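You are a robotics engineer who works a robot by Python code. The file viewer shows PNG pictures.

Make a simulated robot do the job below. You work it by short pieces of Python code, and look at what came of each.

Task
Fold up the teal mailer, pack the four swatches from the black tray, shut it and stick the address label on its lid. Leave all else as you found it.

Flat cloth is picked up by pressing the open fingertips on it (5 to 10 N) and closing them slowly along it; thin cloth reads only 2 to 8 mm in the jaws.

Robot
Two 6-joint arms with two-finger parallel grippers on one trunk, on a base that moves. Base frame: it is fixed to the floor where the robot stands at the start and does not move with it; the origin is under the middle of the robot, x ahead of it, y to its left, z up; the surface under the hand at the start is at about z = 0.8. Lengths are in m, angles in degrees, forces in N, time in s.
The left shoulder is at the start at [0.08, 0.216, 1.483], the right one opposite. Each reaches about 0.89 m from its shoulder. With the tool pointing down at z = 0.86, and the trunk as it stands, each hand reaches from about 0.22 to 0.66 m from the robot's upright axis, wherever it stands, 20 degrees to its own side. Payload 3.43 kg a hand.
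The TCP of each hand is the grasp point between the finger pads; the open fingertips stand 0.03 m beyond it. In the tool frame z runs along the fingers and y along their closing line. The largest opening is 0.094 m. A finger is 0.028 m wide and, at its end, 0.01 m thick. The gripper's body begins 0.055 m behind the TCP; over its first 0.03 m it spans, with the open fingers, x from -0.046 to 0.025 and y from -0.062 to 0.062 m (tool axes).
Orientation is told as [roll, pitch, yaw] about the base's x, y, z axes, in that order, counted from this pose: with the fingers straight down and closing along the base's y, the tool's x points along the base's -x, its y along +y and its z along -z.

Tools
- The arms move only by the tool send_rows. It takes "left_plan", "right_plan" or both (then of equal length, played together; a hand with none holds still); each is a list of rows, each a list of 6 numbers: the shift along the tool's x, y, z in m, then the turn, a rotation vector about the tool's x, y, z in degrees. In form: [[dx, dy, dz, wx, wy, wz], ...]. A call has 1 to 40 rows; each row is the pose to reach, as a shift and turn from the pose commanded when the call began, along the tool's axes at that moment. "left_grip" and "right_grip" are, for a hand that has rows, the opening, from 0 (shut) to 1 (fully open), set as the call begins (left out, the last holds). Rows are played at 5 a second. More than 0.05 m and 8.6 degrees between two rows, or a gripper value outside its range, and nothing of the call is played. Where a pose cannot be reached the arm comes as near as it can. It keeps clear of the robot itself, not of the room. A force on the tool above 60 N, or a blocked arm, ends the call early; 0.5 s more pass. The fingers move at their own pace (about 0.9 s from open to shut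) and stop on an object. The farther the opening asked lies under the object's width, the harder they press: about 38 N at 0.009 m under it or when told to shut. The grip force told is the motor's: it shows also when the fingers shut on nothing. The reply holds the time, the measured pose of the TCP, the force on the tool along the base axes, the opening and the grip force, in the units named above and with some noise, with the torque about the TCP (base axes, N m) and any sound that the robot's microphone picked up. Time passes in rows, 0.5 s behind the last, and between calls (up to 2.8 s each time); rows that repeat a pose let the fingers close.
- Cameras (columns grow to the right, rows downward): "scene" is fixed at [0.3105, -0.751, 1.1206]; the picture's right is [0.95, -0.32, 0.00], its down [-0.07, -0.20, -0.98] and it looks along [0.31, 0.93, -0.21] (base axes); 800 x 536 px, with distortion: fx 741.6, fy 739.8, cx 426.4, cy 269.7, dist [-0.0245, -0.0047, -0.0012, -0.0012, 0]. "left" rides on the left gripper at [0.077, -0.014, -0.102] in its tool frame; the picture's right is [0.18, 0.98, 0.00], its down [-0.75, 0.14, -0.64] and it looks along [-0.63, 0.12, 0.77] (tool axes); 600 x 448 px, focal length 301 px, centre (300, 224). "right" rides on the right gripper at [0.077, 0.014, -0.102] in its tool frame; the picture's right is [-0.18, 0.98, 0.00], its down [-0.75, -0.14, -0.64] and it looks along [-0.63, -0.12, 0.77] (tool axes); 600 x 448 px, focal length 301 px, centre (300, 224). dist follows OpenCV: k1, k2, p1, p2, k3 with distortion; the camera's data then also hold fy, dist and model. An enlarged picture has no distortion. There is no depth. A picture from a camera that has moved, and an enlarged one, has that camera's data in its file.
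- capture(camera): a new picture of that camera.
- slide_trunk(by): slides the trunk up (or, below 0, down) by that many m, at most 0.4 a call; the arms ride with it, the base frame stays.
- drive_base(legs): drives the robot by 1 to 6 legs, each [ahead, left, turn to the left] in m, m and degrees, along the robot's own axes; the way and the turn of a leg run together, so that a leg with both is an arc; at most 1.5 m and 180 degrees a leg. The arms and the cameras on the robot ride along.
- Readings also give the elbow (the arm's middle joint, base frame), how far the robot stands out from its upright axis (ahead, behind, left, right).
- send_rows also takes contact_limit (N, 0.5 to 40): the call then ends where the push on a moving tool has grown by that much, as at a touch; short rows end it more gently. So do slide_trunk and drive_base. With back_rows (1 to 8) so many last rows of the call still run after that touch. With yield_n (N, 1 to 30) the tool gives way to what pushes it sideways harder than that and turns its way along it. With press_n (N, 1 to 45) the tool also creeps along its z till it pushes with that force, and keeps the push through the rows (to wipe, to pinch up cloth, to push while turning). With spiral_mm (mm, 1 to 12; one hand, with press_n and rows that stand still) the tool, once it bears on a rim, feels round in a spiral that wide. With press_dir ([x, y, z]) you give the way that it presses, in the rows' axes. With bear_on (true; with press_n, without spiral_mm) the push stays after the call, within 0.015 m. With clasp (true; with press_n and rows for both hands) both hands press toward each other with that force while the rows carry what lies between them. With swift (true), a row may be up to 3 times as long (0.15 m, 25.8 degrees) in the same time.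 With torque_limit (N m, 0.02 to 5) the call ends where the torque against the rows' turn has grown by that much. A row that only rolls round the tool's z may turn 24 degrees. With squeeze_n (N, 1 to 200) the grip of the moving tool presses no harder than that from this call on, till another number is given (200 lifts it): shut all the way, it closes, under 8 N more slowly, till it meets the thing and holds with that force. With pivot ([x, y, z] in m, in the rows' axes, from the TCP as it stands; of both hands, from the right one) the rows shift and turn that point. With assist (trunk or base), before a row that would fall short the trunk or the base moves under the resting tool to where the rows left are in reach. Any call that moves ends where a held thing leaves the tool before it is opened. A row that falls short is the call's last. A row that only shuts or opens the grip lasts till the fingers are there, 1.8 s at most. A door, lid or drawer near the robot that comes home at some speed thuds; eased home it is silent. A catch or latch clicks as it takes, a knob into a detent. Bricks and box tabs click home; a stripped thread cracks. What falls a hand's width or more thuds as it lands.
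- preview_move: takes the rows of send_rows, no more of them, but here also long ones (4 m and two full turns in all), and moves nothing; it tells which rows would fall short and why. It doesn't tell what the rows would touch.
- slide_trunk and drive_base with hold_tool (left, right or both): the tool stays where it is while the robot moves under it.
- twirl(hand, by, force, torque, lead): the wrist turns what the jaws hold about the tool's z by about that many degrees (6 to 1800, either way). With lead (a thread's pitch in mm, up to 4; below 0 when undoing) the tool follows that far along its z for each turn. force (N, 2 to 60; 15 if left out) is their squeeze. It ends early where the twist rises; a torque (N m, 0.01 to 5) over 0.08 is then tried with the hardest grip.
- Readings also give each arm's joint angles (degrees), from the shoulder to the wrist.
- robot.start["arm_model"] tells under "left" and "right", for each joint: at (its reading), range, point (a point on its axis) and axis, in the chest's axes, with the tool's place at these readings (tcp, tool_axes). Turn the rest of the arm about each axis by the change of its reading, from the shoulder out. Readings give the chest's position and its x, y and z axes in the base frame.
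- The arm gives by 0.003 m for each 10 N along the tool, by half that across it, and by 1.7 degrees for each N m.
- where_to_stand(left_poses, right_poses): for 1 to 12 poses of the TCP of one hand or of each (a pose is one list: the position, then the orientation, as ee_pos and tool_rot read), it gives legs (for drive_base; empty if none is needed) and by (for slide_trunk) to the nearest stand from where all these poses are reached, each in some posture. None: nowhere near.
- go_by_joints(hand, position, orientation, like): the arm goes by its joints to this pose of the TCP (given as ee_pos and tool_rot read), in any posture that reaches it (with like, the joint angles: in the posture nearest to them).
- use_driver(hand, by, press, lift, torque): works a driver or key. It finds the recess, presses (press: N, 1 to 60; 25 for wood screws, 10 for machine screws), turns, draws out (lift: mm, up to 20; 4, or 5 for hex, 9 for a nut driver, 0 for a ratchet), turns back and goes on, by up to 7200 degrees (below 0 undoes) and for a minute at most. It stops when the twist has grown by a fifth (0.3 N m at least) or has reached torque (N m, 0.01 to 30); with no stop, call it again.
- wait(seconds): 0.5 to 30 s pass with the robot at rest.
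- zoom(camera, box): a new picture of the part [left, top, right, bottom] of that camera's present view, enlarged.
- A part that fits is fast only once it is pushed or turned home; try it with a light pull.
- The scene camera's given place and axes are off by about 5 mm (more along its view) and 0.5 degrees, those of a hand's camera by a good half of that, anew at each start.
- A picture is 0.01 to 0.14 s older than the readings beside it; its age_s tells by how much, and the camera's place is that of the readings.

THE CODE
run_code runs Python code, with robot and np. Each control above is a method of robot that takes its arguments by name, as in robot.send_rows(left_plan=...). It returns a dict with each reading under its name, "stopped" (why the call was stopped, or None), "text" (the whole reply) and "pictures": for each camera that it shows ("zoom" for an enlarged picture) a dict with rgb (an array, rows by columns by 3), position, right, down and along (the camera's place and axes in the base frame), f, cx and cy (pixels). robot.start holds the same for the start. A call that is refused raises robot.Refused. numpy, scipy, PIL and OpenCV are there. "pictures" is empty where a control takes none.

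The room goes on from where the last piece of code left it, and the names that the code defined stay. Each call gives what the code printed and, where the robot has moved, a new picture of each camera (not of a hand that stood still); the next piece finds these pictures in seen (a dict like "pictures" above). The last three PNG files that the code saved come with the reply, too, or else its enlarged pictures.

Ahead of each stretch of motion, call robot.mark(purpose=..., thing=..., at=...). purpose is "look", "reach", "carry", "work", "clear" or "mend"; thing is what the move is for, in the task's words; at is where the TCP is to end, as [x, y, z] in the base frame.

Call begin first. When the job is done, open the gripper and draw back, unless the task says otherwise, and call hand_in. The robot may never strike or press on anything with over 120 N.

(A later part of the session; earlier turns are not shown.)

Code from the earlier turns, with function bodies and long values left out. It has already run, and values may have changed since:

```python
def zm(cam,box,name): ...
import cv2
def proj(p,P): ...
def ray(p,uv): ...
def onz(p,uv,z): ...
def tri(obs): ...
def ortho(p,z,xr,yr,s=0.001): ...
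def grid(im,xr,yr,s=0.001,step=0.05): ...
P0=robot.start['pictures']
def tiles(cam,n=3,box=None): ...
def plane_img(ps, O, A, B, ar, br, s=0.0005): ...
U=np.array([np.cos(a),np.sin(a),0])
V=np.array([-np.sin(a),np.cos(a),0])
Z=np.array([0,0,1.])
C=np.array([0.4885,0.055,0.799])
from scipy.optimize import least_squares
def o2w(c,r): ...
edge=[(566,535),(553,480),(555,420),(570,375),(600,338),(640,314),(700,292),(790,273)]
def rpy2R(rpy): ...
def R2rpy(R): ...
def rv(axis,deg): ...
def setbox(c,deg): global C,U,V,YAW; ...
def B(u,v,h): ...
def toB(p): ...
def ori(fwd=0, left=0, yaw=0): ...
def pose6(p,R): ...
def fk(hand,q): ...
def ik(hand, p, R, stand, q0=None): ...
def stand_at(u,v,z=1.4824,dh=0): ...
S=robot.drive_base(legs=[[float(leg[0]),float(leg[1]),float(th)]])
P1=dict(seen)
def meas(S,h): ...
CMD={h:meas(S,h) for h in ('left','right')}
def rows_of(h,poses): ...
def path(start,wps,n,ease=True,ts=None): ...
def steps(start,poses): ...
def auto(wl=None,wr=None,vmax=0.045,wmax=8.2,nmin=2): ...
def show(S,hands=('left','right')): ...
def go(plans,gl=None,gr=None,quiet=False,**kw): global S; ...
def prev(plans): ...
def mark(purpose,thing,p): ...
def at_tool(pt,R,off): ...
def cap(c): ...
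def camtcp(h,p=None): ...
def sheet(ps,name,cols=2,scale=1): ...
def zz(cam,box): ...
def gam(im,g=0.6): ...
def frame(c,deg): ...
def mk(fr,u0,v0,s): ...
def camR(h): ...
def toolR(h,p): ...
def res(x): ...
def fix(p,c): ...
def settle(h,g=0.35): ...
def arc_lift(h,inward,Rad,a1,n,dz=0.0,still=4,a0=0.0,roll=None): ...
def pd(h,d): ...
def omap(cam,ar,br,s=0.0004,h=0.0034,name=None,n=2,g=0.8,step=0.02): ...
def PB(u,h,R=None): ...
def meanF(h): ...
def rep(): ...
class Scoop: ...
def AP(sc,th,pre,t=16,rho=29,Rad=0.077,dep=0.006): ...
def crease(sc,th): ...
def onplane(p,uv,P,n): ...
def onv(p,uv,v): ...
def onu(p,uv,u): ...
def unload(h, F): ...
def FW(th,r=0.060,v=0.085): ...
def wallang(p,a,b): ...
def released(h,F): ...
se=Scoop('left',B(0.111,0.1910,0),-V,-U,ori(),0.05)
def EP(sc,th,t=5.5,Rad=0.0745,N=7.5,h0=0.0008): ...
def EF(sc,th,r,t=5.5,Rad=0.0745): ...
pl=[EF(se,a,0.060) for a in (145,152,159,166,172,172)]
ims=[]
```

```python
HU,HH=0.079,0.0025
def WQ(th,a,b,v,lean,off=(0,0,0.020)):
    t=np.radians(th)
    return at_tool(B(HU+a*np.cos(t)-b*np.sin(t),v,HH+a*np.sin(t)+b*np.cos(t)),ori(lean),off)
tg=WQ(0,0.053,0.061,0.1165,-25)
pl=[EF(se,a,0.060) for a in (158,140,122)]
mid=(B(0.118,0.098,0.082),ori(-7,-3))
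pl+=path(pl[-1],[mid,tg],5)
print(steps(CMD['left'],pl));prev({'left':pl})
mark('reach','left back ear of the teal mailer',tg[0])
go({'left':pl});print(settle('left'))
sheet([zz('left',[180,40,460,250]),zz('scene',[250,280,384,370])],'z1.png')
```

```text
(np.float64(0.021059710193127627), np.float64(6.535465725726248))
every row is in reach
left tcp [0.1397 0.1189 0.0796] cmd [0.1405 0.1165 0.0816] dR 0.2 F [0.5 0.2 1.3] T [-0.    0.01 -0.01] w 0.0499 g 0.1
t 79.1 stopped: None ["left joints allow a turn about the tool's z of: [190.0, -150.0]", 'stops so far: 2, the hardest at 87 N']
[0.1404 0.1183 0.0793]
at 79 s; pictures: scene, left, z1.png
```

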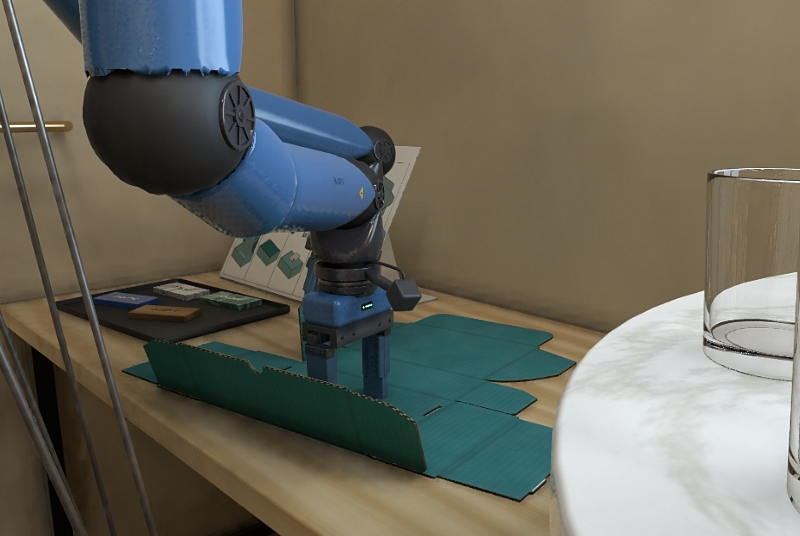

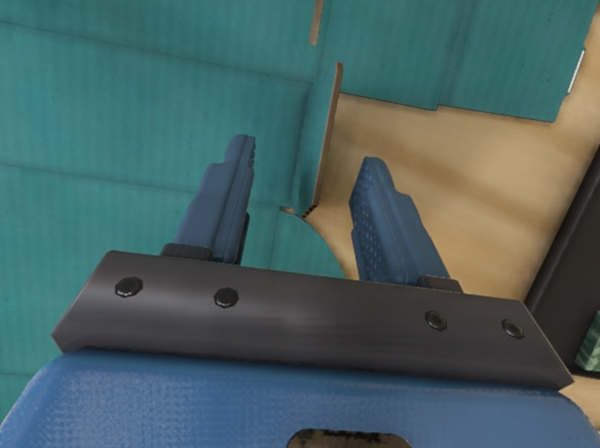

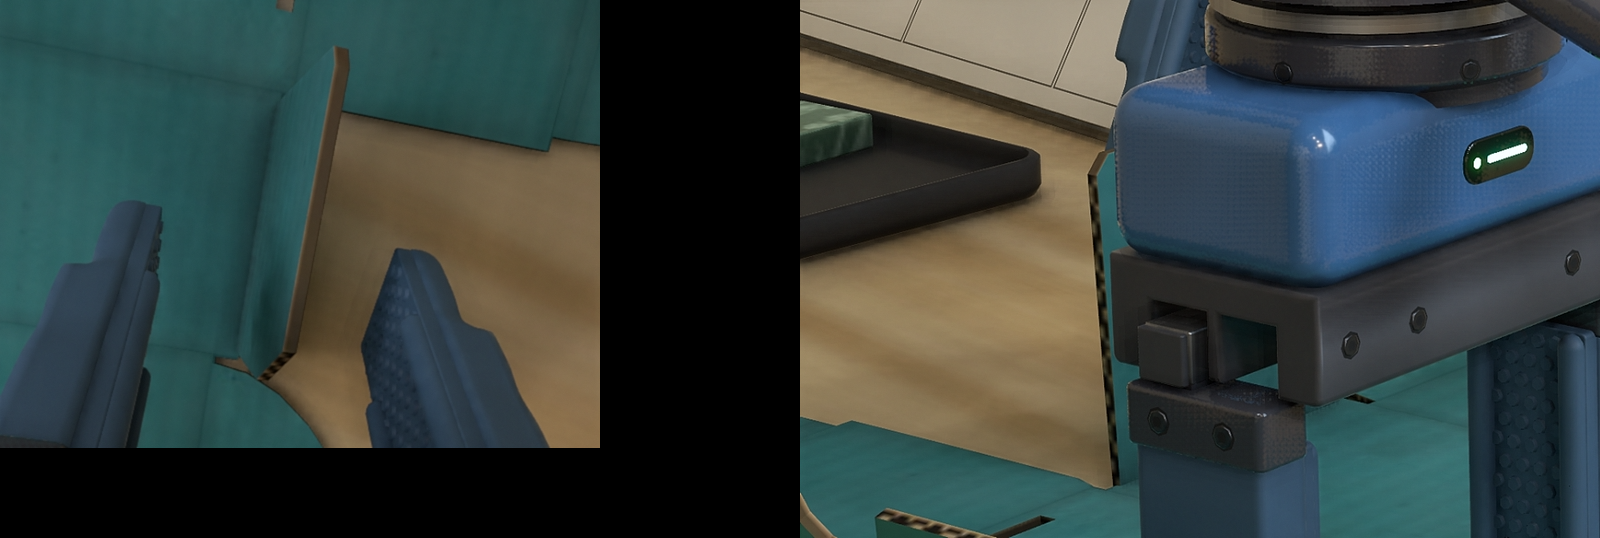

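```python
tg=WQ(0,0.053,0.061,0.1165,-25)
mark('work','raise the back wall of the teal mailer',WQ(90,0.053,0.061,0.1165,20)[0])
go({'left':[tg]*4},gl=0,squeeze_n=22)
pl=[WQ(a,0.053,0.061,0.1165,a-25) for a in (3,7,12,18,25,32,39,45,45)]
go({'left':pl});show(S,['right'])
```

```text
left tcp [0.1408 0.1166 0.0803] cmd [0.1405 0.1165 0.0816] dR 0.1 F [0.1 0.9 0.6] T [ 0.03 -0.11  0.01] w 0.0021 g 23.5
t 82.5 stopped: None ['left_mean force: [-0.52, 0.17, -0.25]', 'right_mean force: [0.08, -7.41, 32.51]', "left joints allow a turn about the tool's z of: [190.0, -150.0]", 'stops so far: 2, the hardest at 87 N']
left tcp [0.068  0.1174 0.1019] cmd [0.0665 0.1165 0.1019] dR 0.9 F [5.5 0.9 0.2] T [ 0.09 -0.23  0.01] w 0.0024 g 23.4
t 84.5 stopped: None ["left joints allow a turn about the tool's z of: [200.0, -130.0]", 'stops so far: 2, the hardest at 87 N']
right tcp [-0.0017 -0.0349  0.0327] cmd [-0.0019 -0.0351  0.0327] dR 0.3 F [-4.6 -6.2 32.9] T [-0.1  -0.11 -0.01] w 0.0745 g 0.0
t 84.5 stopped: None ["left joints allow a turn about the tool's z of: [200.0, -130.0]", 'stops so far: 2, the hardest at 87 N']
at 84 s; pictures: scene, left
```

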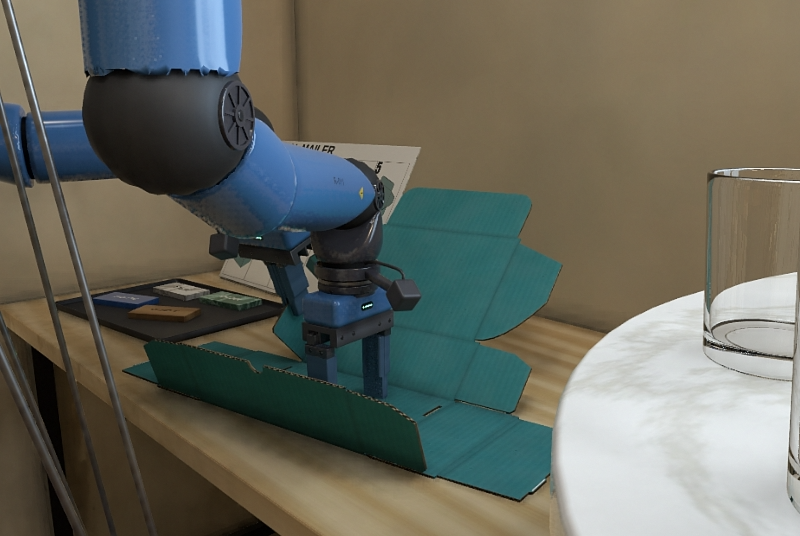

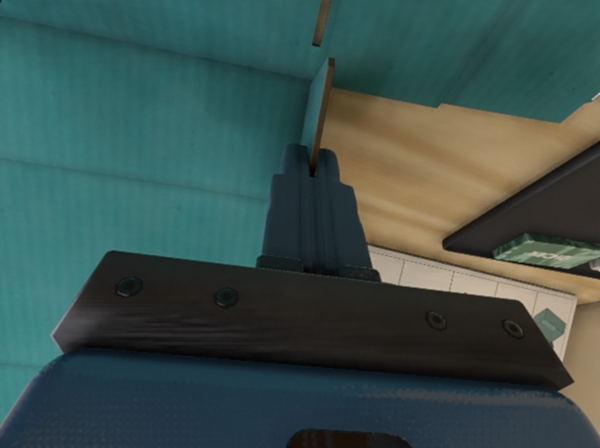

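```python
pl=[WQ(a,0.053,0.061,0.1165,20) for a in (51,58,65,72,79,85,88,88)]
go({'left':pl});show(S,['right'])
pz=fix(zz('scene',[400,290,580,420]),'scene');sheet([pz,zz('left',[180,20,460,230])],'z1.png')
```

```text
left tcp [0.0177 0.1177 0.0789] cmd [0.013  0.1165 0.0764] dR 1.8 F [5.7 2.4 7.2] T [ 0.13 -0.52  0.17] w 0.0021 g 21.5
t 86.2 stopped: None ["left joints allow a turn about the tool's z of: [210.0, -120.0]", 'stops so far: 2, the hardest at 87 N']
right tcp [-0.0017 -0.0349  0.0327] cmd [-0.0019 -0.0351  0.0327] dR 0.2 F [-4.3 -6.1 31.9] T [-0.1  -0.06  0.02] w 0.0745 g 0.0
t 86.2 stopped: None ["left joints allow a turn about the tool's z of: [210.0, -120.0]", 'stops so far: 2, the hardest at 87 N']
at 86 s; pictures: scene, left, z1.png
```

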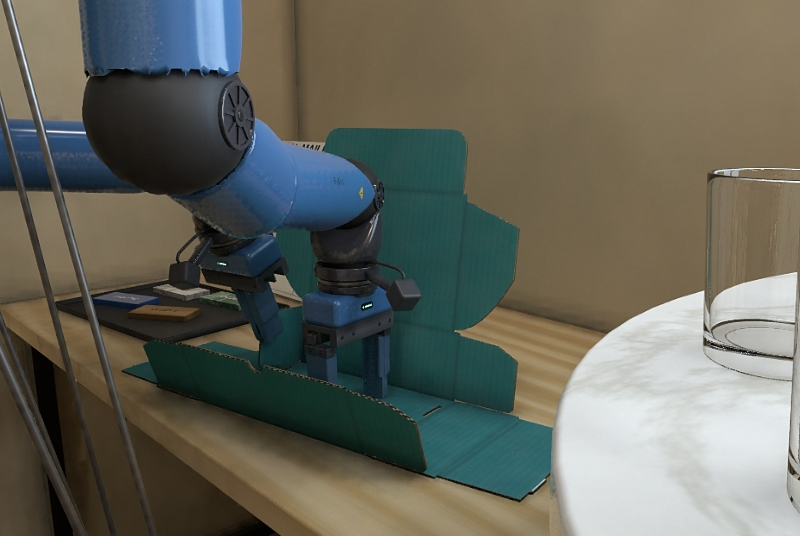

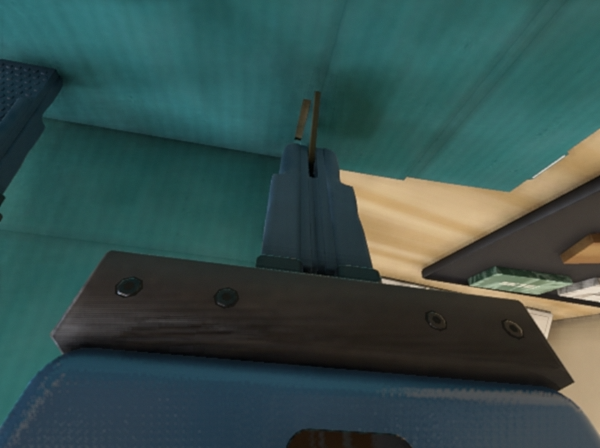

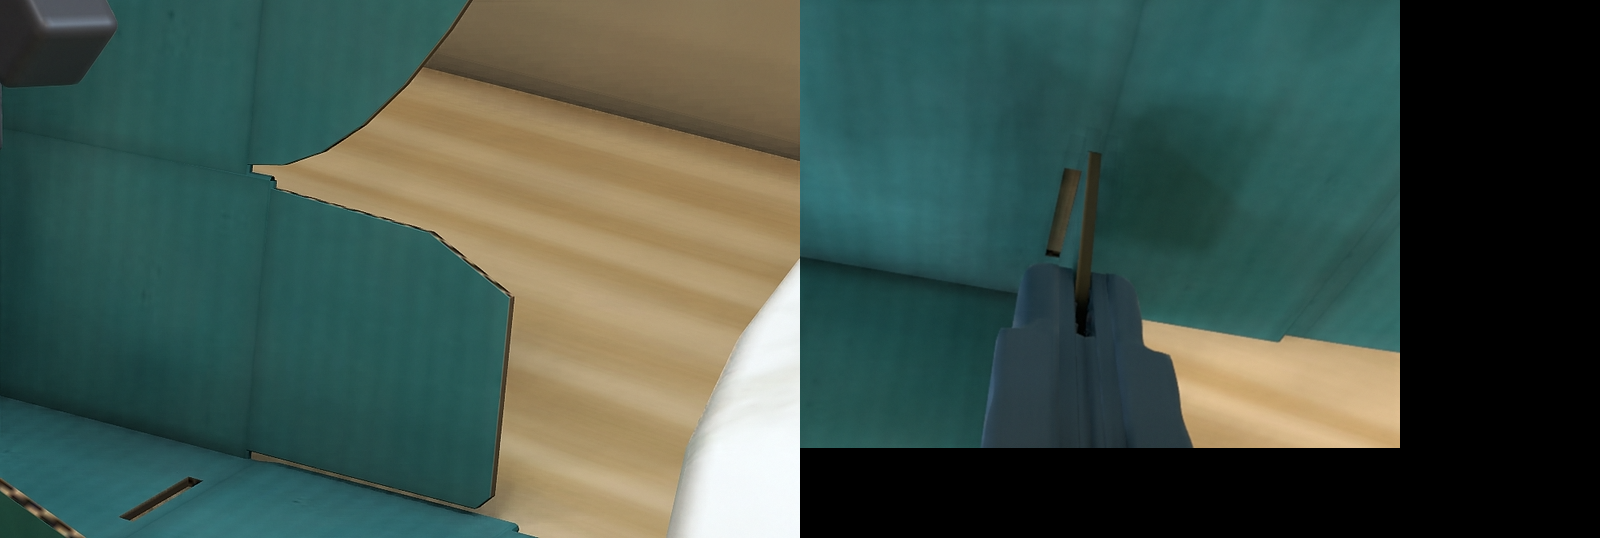

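```python
print(180-wallang(pz,(510,297),(491,497)),onv(pz,(273,178),-0.117),onv(pz,(249,455),-0.117))
im=P0['right']['rgb'][280:448,0:130];a=cv2.resize(im,None,fx=4,fy=4,interpolation=cv2.INTER_CUBIC)
b=cv2.resize(P1['right']['rgb'][160:328,60:260],None,fx=4,fy=4,interpolation=cv2.INTER_CUBIC)
sheet([a,gam(b)],'z1.png')
```

```text
81.57998371319637 [ 0.091  -0.117   0.0796] [ 0.0799 -0.117   0.0037]
at 86 s; pictures: z1.png
```

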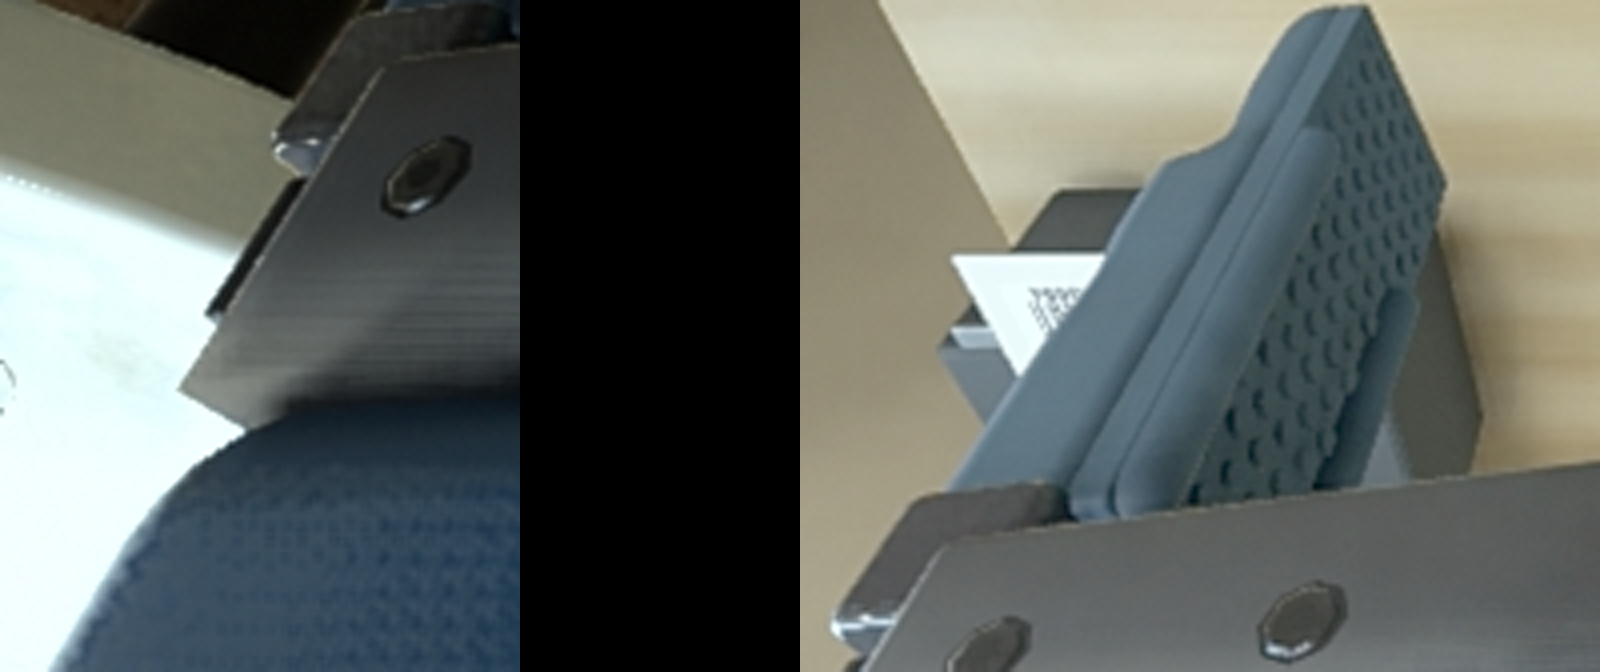

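```python
sc_=fix(P0['scene'],'scene');rc_=fix(P0['right'],'right')
def rr(q):
    o=[np.linalg.norm(onz(sc_,e,q[3])[:2]-q[:2])-q[2] for e in edge]+[np.linalg.norm(onz(rc_,e,q[3])[:2]-q[:2])-q[2] for e in [(0,319),(30,330),(58,342)]]
    return o
f=least_squares(rr,[0.77,-0.72,0.39,1.0]);RT=f.x;print(RT,toB([RT[0],RT[1],RT[3]]),f.cost)
for zb in (0.97,0.98,0.99): print(zb,[np.linalg.norm(onz(rc_,e,zb)[:2]-RT[:2]) for e in [(10,280),(72,304)]])
print('glasses',toB(onz(sc_,(760,360),RT[3])),toB(onz(sc_,(850,480),RT[3])))
RL8=ori(8)
tg=at_tool(B(0.031,0.1168,-0.003),RL8,[0,0,0.03])
pl=path(CMD['left'],[at_tool(B(0.021,0.1168,0.035),ori(17),[0,0,0.03]),tg],8)+[tg]
mark('work','hold the back wall upright by its ear',tg[0])
go({'left':pl});show(S,['right']);p,R=meas(S,'left');print(toB(p+R@[0,0,0.03]))
pz=fix(zz('scene',[400,290,580,420]),'scene');sheet([pz,zz('scene',[220,280,354,380])],'z1.png')
```

```text
[ 0.7961 -0.7279  0.4117  0.9984] [-0.1732 -0.8046  0.1984] 9.391166368851836e-06
0.97 [np.float64(0.40875934757649685), np.float64(0.4084855199276079)]
0.98 [np.float64(0.4279011843766183), np.float64(0.42775579297468813)]
0.99 [np.float64(0.44707229757591066), np.float64(0.44702952554687825)]
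glasses [-0.1941 -0.4742  0.1984] [-0.3108 -0.5256  0.1984]
left tcp [0.015  0.1174 0.0684] cmd [0.015  0.1174 0.0684] dR 0.0 F [0.1 0.4 5.2] T [ 0.01 -0.18  0.02] w 0.0026 g 22.9
t 87.8 stopped: stopped in row 6 (left hand): the force on the tool passed its limit at 65 N (the readings are from after the stop); the commanded pose is now the measured one ["left joints allow a turn about the tool's z of: [210.0, -130.0]", 'stops so far: 3, the hardest at 87 N', 'stopped in row 6 (left hand): the force on the tool passed its limit at 65 N (the readings are from after the stop); the commanded pose is now the measured one']
right tcp [ 0.0067 -0.034   0.0322] cmd [-0.0019 -0.0351  0.0327] dR 0.2 F [0.3 0.9 5.5] T [ 0.02 -0.2  -0.05] w 0.075 g 0.1
t 87.8 stopped: stopped in row 6 (left hand): the force on the tool passed its limit at 65 N (the readings are from after the stop); the commanded pose is now the measured one ["left joints allow a turn about the tool's z of: [210.0, -130.0]", 'stops so far: 3, the hardest at 87 N', 'stopped in row 6 (left hand): the force on the tool passed its limit at 65 N (the readings are from after the stop); the commanded pose is now the measured one']
[0.0232 0.1172 0.0395]
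at 88 s; hardest force stop 65 N; pictures: scene, right, left, z1.png
```

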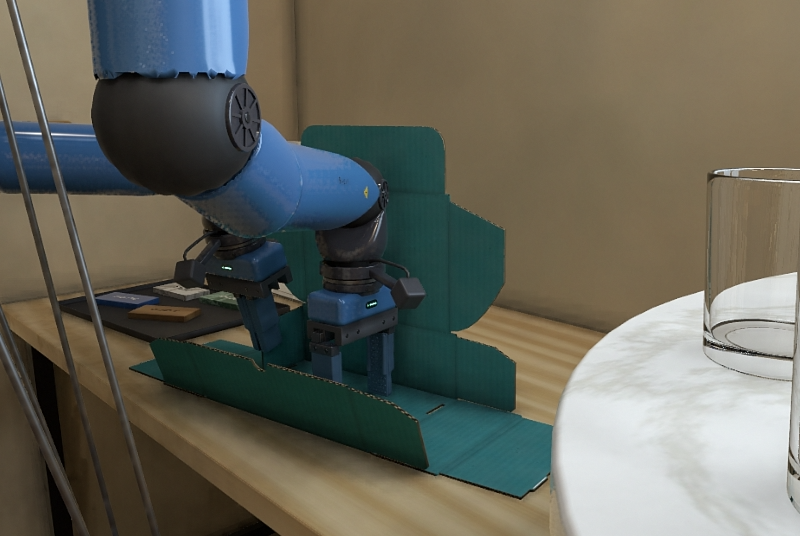

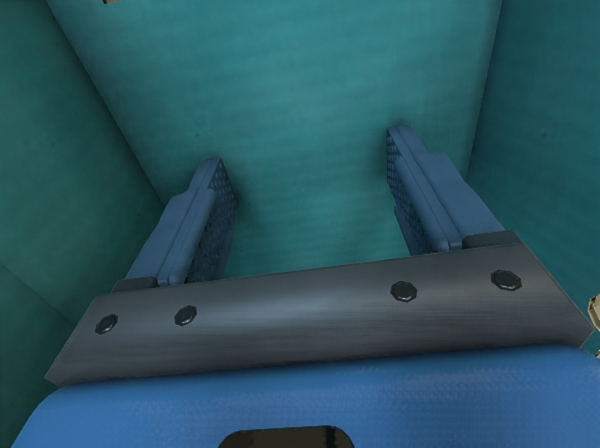

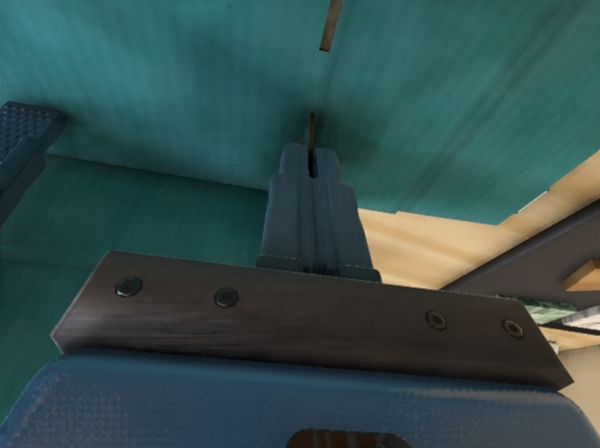

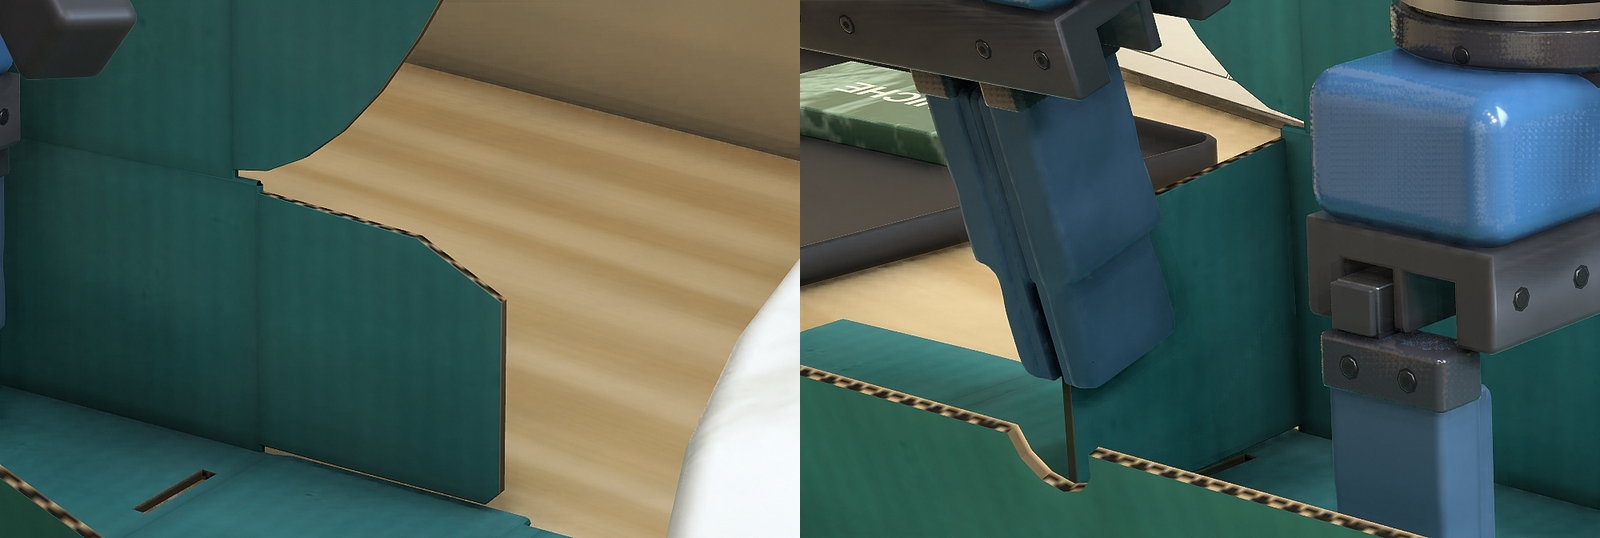

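```python
print(S['text'])
print(180-wallang(pz,(500,300),(500,492)),onv(pz,(259,184),-0.117),onv(pz,(263,450),-0.117))
for h in ('left','right'): CMD[h]=((meas(S,h)[0]+camtcp(h))/2,meas(S,h)[1])
omap('left',(-0.12,0.12),(-0.1,0.3));omap('right',(-0.12,0.12),(-0.2,0.1));omap('scene',(-0.15,0.15),(-0.32,0.05))
```

```text
time_s: 87.8
left_ee_pos: [0.3964, 0.124, 0.8684]
left_tool_rot: [-0.3, -15.8, 36.8]
left_force: [-0.2, 0.4, 5.2]
left_wrist_torque: [0.12, -0.14, 0.02]
left_gripper_width: 0.0026
left_grasp_force: 22.9
left_joint angles: [-37.4, -12.7, 0.0, 99.7, -10.3, -74.9, 42.1]
left_elbow: [0.0397, 0.1097, 1.1199]
right_ee_pos: [0.4802, -0.0024, 0.8322]
right_tool_rot: [0.1, 0.2, 126.4]
right_force: [-0.3, 0.9, 5.5]
right_wrist_torque: [0.14, -0.15, -0.05]
right_gripper_width: 0.075
right_grasp_force: 0.1
right_joint angles: [-23.2, -8.1, 0.0, 90.4, 0.0, -82.3, -69.6]
right_elbow: [0.3104, -0.2641, 1.1157]
left joints allow a turn about the tool's z of: [210.0, -130.0]
trunk travel left (down, up): [-0.815, 0.025]
robot x, y, heading: [0.1312, -0.1181, 33.8]
stands out: [0.405, 0.4, 0.383, 0.37]
chest position: [0.1333, -0.1137, 1.4806]
chest axes: [[0.8319, 0.5549, -0.0012], [-0.5549, 0.8319, -0.0005], [0.0007, 0.001, 1.0]]
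stops so far: 3, the hardest at 87 N
stopped in row 6 (left hand): the force on the tool passed its limit at 65 N (the readings are from after the stop); the commanded pose is now the measured one
92.90399673312446 [ 0.0839 -0.117   0.0797] [ 0.0871 -0.117   0.0028]
at 88 s; pictures: o_left.png, o_right.png, o_scene.png
```

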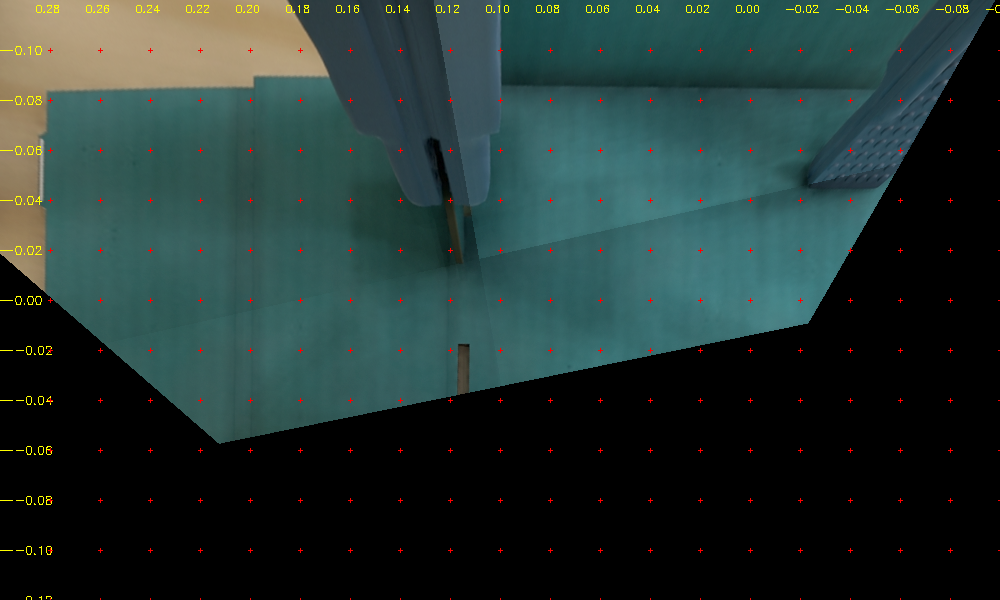

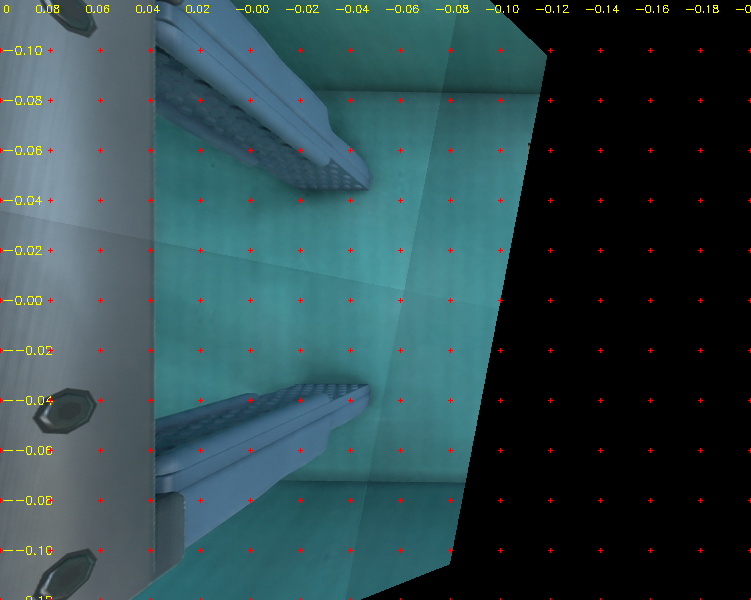

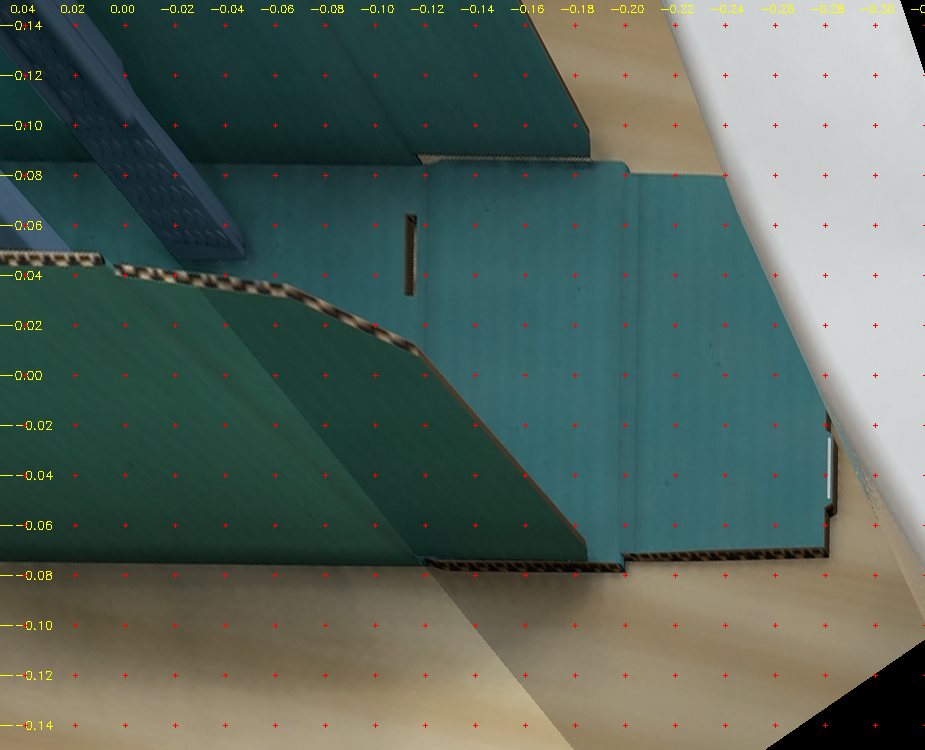

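```python
setbox(B(0.007,0.0006,0),YAW-0.5)
from matplotlib.path import Path as MP
```

```text
Traceback (most recent call last):
  File "code63", line 3, in <module>
    from matplotlib.path import Path as MP
ModuleNotFoundError: No module named 'matplotlib'
at 88 s; pictures: none, as the robot has not moved
```

```python
from scipy.spatial import cKDTree
def poly_pts(poly,s=0.004):
    poly=np.array(poly,np.float32);lo=poly.min(0);hi=poly.max(0)
    g=np.array([(a,b) for a in np.arange(lo[0],hi[0]+s,s) for b in np.arange(lo[1],hi[1]+s,s) if cv2.pointPolygonTest(poly*1000,(float(a*1000),float(b*1000)),False)>=0]).reshape(-1,2)
    e=[p+(q-p)*t for p,q in zip(poly,np.roll(poly,-1,0)) for t in np.linspace(0,1,int(np.linalg.norm(q-p)/0.002)+2)]
    return np.vstack([g,e])
rect=lambda a0,a1,b0,b1:[(a0,b0),(a1,b0),(a1,b1),(a0,b1)]
PT={'wall':poly_pts(rect(0,0.077,-0.117,0.117)),'ear':poly_pts([(0.003,0),(0.074,0),(0.072,0.05),(0.060,0.0745),(0.003,0.0745)]),
'lid':poly_pts(rect(0,0.155,-0.11,0.11)),'dust':poly_pts([(0.002,0),(0.004,0.012),(0.016,0.031),(0.039,0.052),(0.068,0.068),(0.124,0.068),(0.147,0)]),
'tuck':poly_pts([(0,-0.105),(0.055,-0.105),(0.072,-0.088),(0.072,0.088),(0.055,0.105),(0,0.105)]),'outer':poly_pts(rect(0,0.0785,-0.08,0.08)),'inner':poly_pts([(0,-0.076),(0.078,-0.073),(0.078,0.073),(0,0.076)]),'base':poly_pts(rect(-0.079,0.079,-0.12,0.12),0.006)}
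def boxpts(fw=73,bw=92,lid=0,tuck=0,dust=(0,0),eF=(0,0),eB=(90,0),al=(0,0),be=(0,0)):
    # tuples are (left,right); returns points in box axes
    o={};y=np.array([0,1.,0]);r=np.radians
    def dirs(a,sg): return np.array([sg*np.cos(r(a)),0,np.sin(r(a))]),np.array([-sg*np.sin(r(a)),0,np.cos(r(a))])
    def put(P,O,A,Bv): return O+P[:,:1]*A+P[:,1:]*Bv
    o['base']=put(PT['base'],np.array([0,0,0.002]),np.array([1.,0,0]),y)
    for nm,a,sg,ee in (('front',fw,-1,eF),('back',bw,1,eB)):
        d,n=dirs(a,sg);O=np.array([sg*0.079,0,0.0025]);o[nm]=put(PT['wall'],O,d,y)
        for s,e in zip((1,-1),ee): o[nm+'ear'+'LR'[s<0]]=put(PT['ear'],O+s*0.1168*y,d,s*y*np.cos(r(e))+n*np.sin(r(e)))
    O=O+d*0.077;d,n=dirs(bw+lid,1);o['lid']=put(PT['lid'],O,d,y)
    for s,e in zip((1,-1),dust): o['dust'+'LR'[s<0]]=put(PT['dust'],O+s*0.11*y,d,s*y*np.cos(r(e))+n*np.sin(r(e)))
    O=O+d*0.155;d,n=dirs(bw+lid+tuck,1);o['tuck']=put(PT['tuck'],O,d,y)
    for s,a,b in zip((1,-1),al,be):
        f=lambda t:s*y*np.cos(r(t))+Z*np.sin(r(t));O=np.array([0,s*0.1202,0.0025]);x_=np.array([1.,0,0])
        o['outer'+'LR'[s<0]]=put(PT['outer'],O,f(a),x_);o['inner'+'LR'[s<0]]=put(PT['inner'],O+f(a)*0.0785+f(a+b/2)*0.007,f(a+b),x_)
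    return o
def hand_d(hand,pose,w,Pb):
    p,R=pose;q=(C+Pb[:,:1]*U+Pb[:,1:2]*V+Pb[:,2:]*Z-p)@R
    def bx(c,hs):
        d=np.abs(q-c)-hs;return np.linalg.norm(np.maximum(d,0),axis=1)+np.minimum(d.max(1),0)
    cy=-0.016 if hand=='left' else 0.016
    o={}
    for s in (1,-1):
        o['f%+d'%s]=np.minimum(bx([0,s*(w/2+0.005),0.015],[0.014,0.005,0.015]),bx([0,s*(w/2+0.008),-0.0275],[0.015,0.008,0.0275])).min()
    o['body']=bx([-0.0105,0,-0.087],[0.0355,0.062,0.032]).min()
    o['cam']=bx([0.087,cy,-0.115],[0.02,0.02,0.02]).min()
    zc=np.clip(q[:,2],-0.205,-0.115);o['wrist']=(np.linalg.norm(q-np.c_[0*zc,0*zc,zc],axis=1)-np.where(zc<-0.17,0.058,0.045)).min()
    return o
ST=(0.1315,-0.116,33.75,1.482)
def check(hand,poses,w,states,skip=(),thr=0.006,arm=True):
    q=np.array(S[hand+'_joint angles'])
    for i,ps in enumerate(poses):
        stt=states[i] if isinstance(states,list) else states;ww=w[i] if isinstance(w,(list,np.ndarray)) else w
        msg=[]
        for nm,Pb in boxpts(**stt).items():
            for part,d in hand_d(hand,ps,ww,Pb).items():
                if d<thr and not (nm in skip and part[0]=='f'): msg.append('%s-%s %.0f'%(part,nm,d*1000))
        if arm:
            q,e,el=ik(hand,*ps,ST,q);wr=ps[0]-0.205*ps[1][:,2]
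            if e>1: msg.append('IK %.0f %s'%(e,q.round()))
            seg=np.array([el+(wr-el)*t for t in np.linspace(0,1,8)]+[ps[0]-t*ps[1][:,2] for t in (0.08,0.14)])
            dr=np.hypot(np.maximum(np.linalg.norm(seg[:,:2]-RT[:2],axis=1)-RT[2],0),np.maximum(np.abs(seg[:,2]-0.985)-0.015,0)).min()-0.06
            dg=np.hypot(np.maximum(np.linalg.norm(seg[:,:2]-B(-0.2,-0.474,0)[:2],axis=1)-0.045,0),np.maximum(seg[:,2]-1.12,0)).min()-0.07
            if min(dr,dg)<0.02: msg.append('round table %.0f glass %.0f'%(dr*1000,dg*1000))
            Pall=np.vstack([v for k,v in boxpts(**stt).items() if k in('lid','tuck','dustL','dustR')]);Pw=C+Pall[:,:1]*U+Pall[:,1:2]*V+Pall[:,2:]*Z
            df=cKDTree(Pw).query(seg[:7])[0].min()-0.058
            if df<thr: msg.append('forearm-lid %.0f'%(df*1000))
        if msg: print(i,toB(ps[0]).round(3),msg)
TIP=[0,0,0.03]
def stick(u,v,h,R): return at_tool(B(u,v,h),R,TIP)
def earstick(eps,sg_u,sg_v,R,h,r=0.055,du=0):
    a=np.radians(eps);e=np.array([-sg_u*np.sin(a),sg_v*np.cos(a)]);n=np.array([sg_u*np.cos(a),sg_v*np.sin(a)])
    nw=n[0]*U+n[1]*V;rho=0.014*abs(nw@R[:,0])+0.010*abs(nw@R[:,1])
    c=np.array([sg_u*0.079+du,sg_v*0.1168])+r*e+(0.0017+rho)*n
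    return stick(c[0],c[1],h,R)
key=[(-4,0,50),(15,0,50),(35,3,50),(55,9,47),(75,16,41),(95,22,33),(115,27,25),(135,30,18),(152,32,12),(166,33,8)]
SW=[earstick(e,1,-1,ori(f,l,90),0.038,r=0.052) for e,f,l in key]
sts=[dict(eB=(90,max(e,0))) for e,f,l in key]
check('right',SW,0.0,sts,skip=('backearR',))
print([np.round(hand_d('right',p,0,boxpts(**s)['backearR'])['f+1'],4) for p,s in zip(SW,sts)],[np.round(hand_d('right',p,0,boxpts(**s)['backearR'])['f-1'],4) for p,s in zip(SW,sts)])
WR=[stick(-0.002,-0.045,0.05,ori(0,2,90)),stick(0.0,-0.15,0.075,ori(0,22,90)),stick(0.05,-0.222,0.06,ori(0,44,90)),stick(0.094,-0.215,0.045,ori(0,50,90)),SW[0]]
AP_=auto(None,WR)['right'];print(len(AP_))
check('right',AP_,[0.075,0.07,0.05,0.03,0.01]+[0]*40,dict(),thr=0.005);print(steps(AP_[-1],SW[1:]))
```

```text
4 [ 0.025 -0.165  0.06 ] ['body-dustR 5']
[np.float64(0.0018), np.float64(0.0036), np.float64(0.0032), np.float64(0.0028), np.float64(0.0027), np.float64(0.0018), np.float64(0.0031), np.float64(0.0059), np.float64(0.0075), np.float64(0.0085)] [np.float64(0.0168), np.float64(0.013), np.float64(0.0114), np.float64(0.0093), np.float64(0.0064), np.float64(0.0034), np.float64(0.0012), np.float64(0.0016), np.float64(0.0018), np.float64(0.0008)]
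13
8 [ 0.046 -0.24   0.083] ['round table 16 glass 108']
9 [ 0.075 -0.246  0.072] ['round table 9 glass 110']
12 [ 0.095 -0.191  0.057] ['f+1-backearR 2']
(np.float64(0.02493054534309973), np.float64(9.99707375987395))
at 88 s; pictures: none, as the robot has not moved
```

```python
WR=[stick(-0.002,-0.045,0.05,ori(0,2,90)),stick(0.005,-0.15,0.072,ori(0,20,90)),stick(0.055,-0.212,0.058,ori(0,39,90)),stick(0.096,-0.208,0.044,ori(0,48,90)),SW[0]]
AP_=auto(None,WR)['right'];print(len(AP_))
check('right',AP_,[0.075,0.07,0.05,0.03,0.01]+[0]*40,dict(),thr=0.005)
p0,Rl_=CMD['left'];Lp=[(p0-Z*min(0.004,0.001*(i+1)),Rl_) for i in range(len(AP_))]
pl={'left':Lp,'right':AP_};prev(pl)
```

```text
12
5 [ 0.012 -0.174  0.099] ['body-dustR -2']
11 [ 0.095 -0.191  0.057] ['f+1-backearR 2']
every row is in reach
at 88 s; pictures: scene
```

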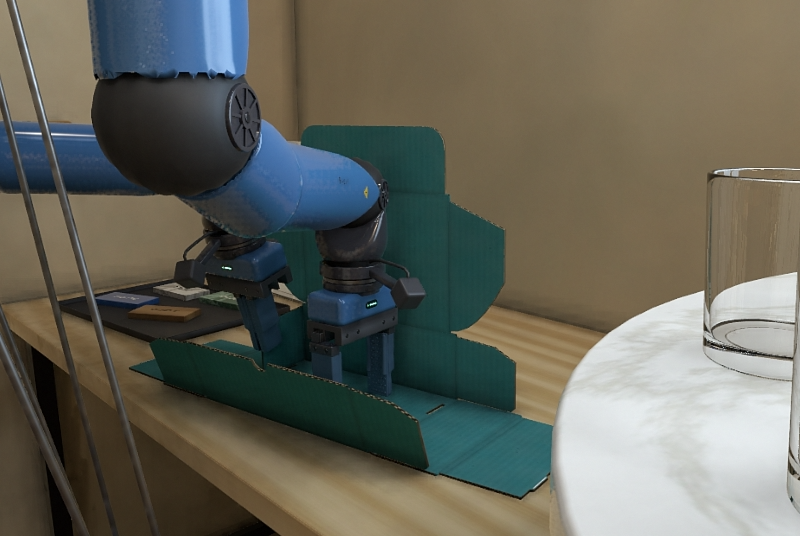

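```python
WR=[stick(-0.008,-0.05,0.04,ori(2,3,90)),stick(-0.008,-0.155,0.055,ori(3,22,90)),stick(0.04,-0.213,0.052,ori(0,40,90)),stick(0.096,-0.208,0.043,ori(0,48,90)),SW[0]]
AP_=auto(None,WR)['right'];print(len(AP_))
check('right',AP_,[0.075,0.07,0.05,0.03,0.01]+[0]*40,dict(),thr=0.005)
Lp=[(p0-Z*min(0.004,0.001*(i+1)),Rl_) for i in range(len(AP_))]
```

```text
11
7 [ 0.056 -0.238  0.072] ['round table 20 glass 114']
10 [ 0.095 -0.191  0.057] ['f+1-backearR 2']
at 88 s; pictures: none, as the robot has not moved
```

```python
mark('reach','right back ear of the teal mailer',AP_[-1][0])
go({'left':Lp,'right':AP_},gl=0,gr=0,squeeze_n=200);print(settle('right',0.6))
```

```text
left tcp [0.0056 0.1155 0.0682] cmd [0.0066 0.1161 0.0647] dR 0.2 F [-1.5  2.3 16.3] T [ 0.23 -0.03  0.  ] w 0.0021 g 37.5
right tcp [ 0.093  -0.1927  0.0552] cmd [ 0.0949 -0.1908  0.0573] dR 0.2 F [-0.3 -0.7  0.8] T [-0.01  0.01  0.03] w 0.0 g 28.5
t 90.8 stopped: None ["left joints allow a turn about the tool's z of: [210.0, -130.0]", "right joints allow a turn about the tool's z of: [300.0, -40.0]", 'stops so far: 3, the hardest at 87 N']
[ 0.0929 -0.1925  0.0553]
at 91 s; pictures: scene, right
```

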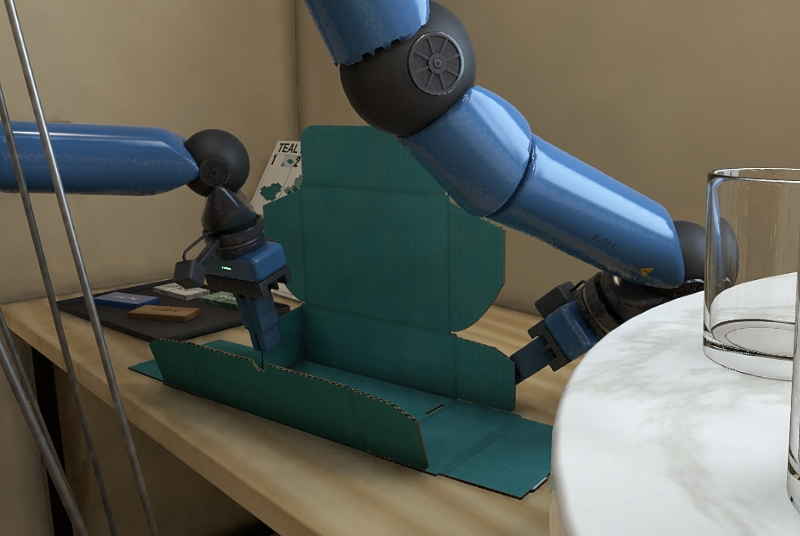

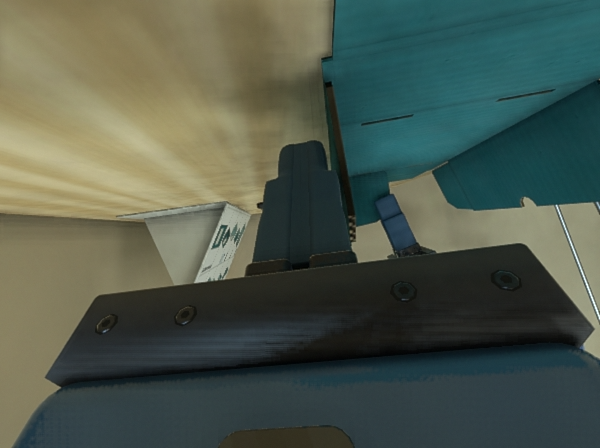

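```python
kk=np.array(key,float)
def SWb(e): return earstick(e,1,-1,ori(np.interp(e,kk[:,0],kk[:,1]),np.interp(e,kk[:,0],kk[:,2]),90),0.038,r=0.052)
pl=[SWb(e) for e in (6,18,32,46,60,73,86,98)];print(steps(CMD['right'],pl))
mark('work','fold in the right back ear of the teal mailer',SWb(166)[0])
go({'right':pl});show(S,['left'])
```

```text
(np.float64(0.015982102452676904), np.float64(6.402331135796295))
right tcp [ 0.0112 -0.1407  0.0613] cmd [ 0.0139 -0.1382  0.0615] dR 0.3 F [-0.3 -8.2  3.5] T [-0.1  -0.03 -0.05] w 0.0 g 28.3
t 92.9 stopped: None ["right joints allow a turn about the tool's z of: [290.0, -50.0]", 'stops so far: 3, the hardest at 87 N']
left tcp [0.0053 0.1159 0.0681] cmd [0.0066 0.1161 0.0647] dR 0.4 F [-0.2  3.5 19.4] T [ 0.19 -0.14  0.15] w 0.0021 g 37.8
t 92.9 stopped: None ["right joints allow a turn about the tool's z of: [290.0, -50.0]", 'stops so far: 3, the hardest at 87 N']
at 93 s; pictures: scene, right
```

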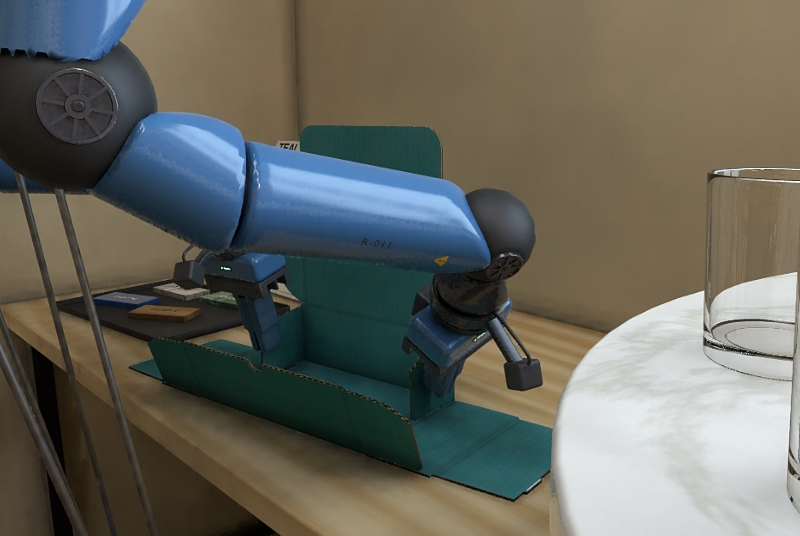

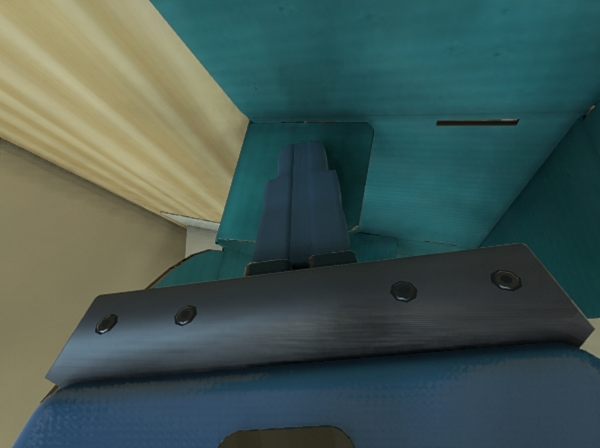

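```python
a=zz('right',[230,85,400,170]);b=zz('scene',[385,350,475,430]);sheet([gam(a['rgb']),gam(b['rgb'])],'z1.png')
omap('right',(-0.14,0.12),(-0.25,0.15));omap('left',(-0.12,0.12),(-0.1,0.3))
```

```text
at 93 s; pictures: z1.png, o_right.png, o_left.png
```

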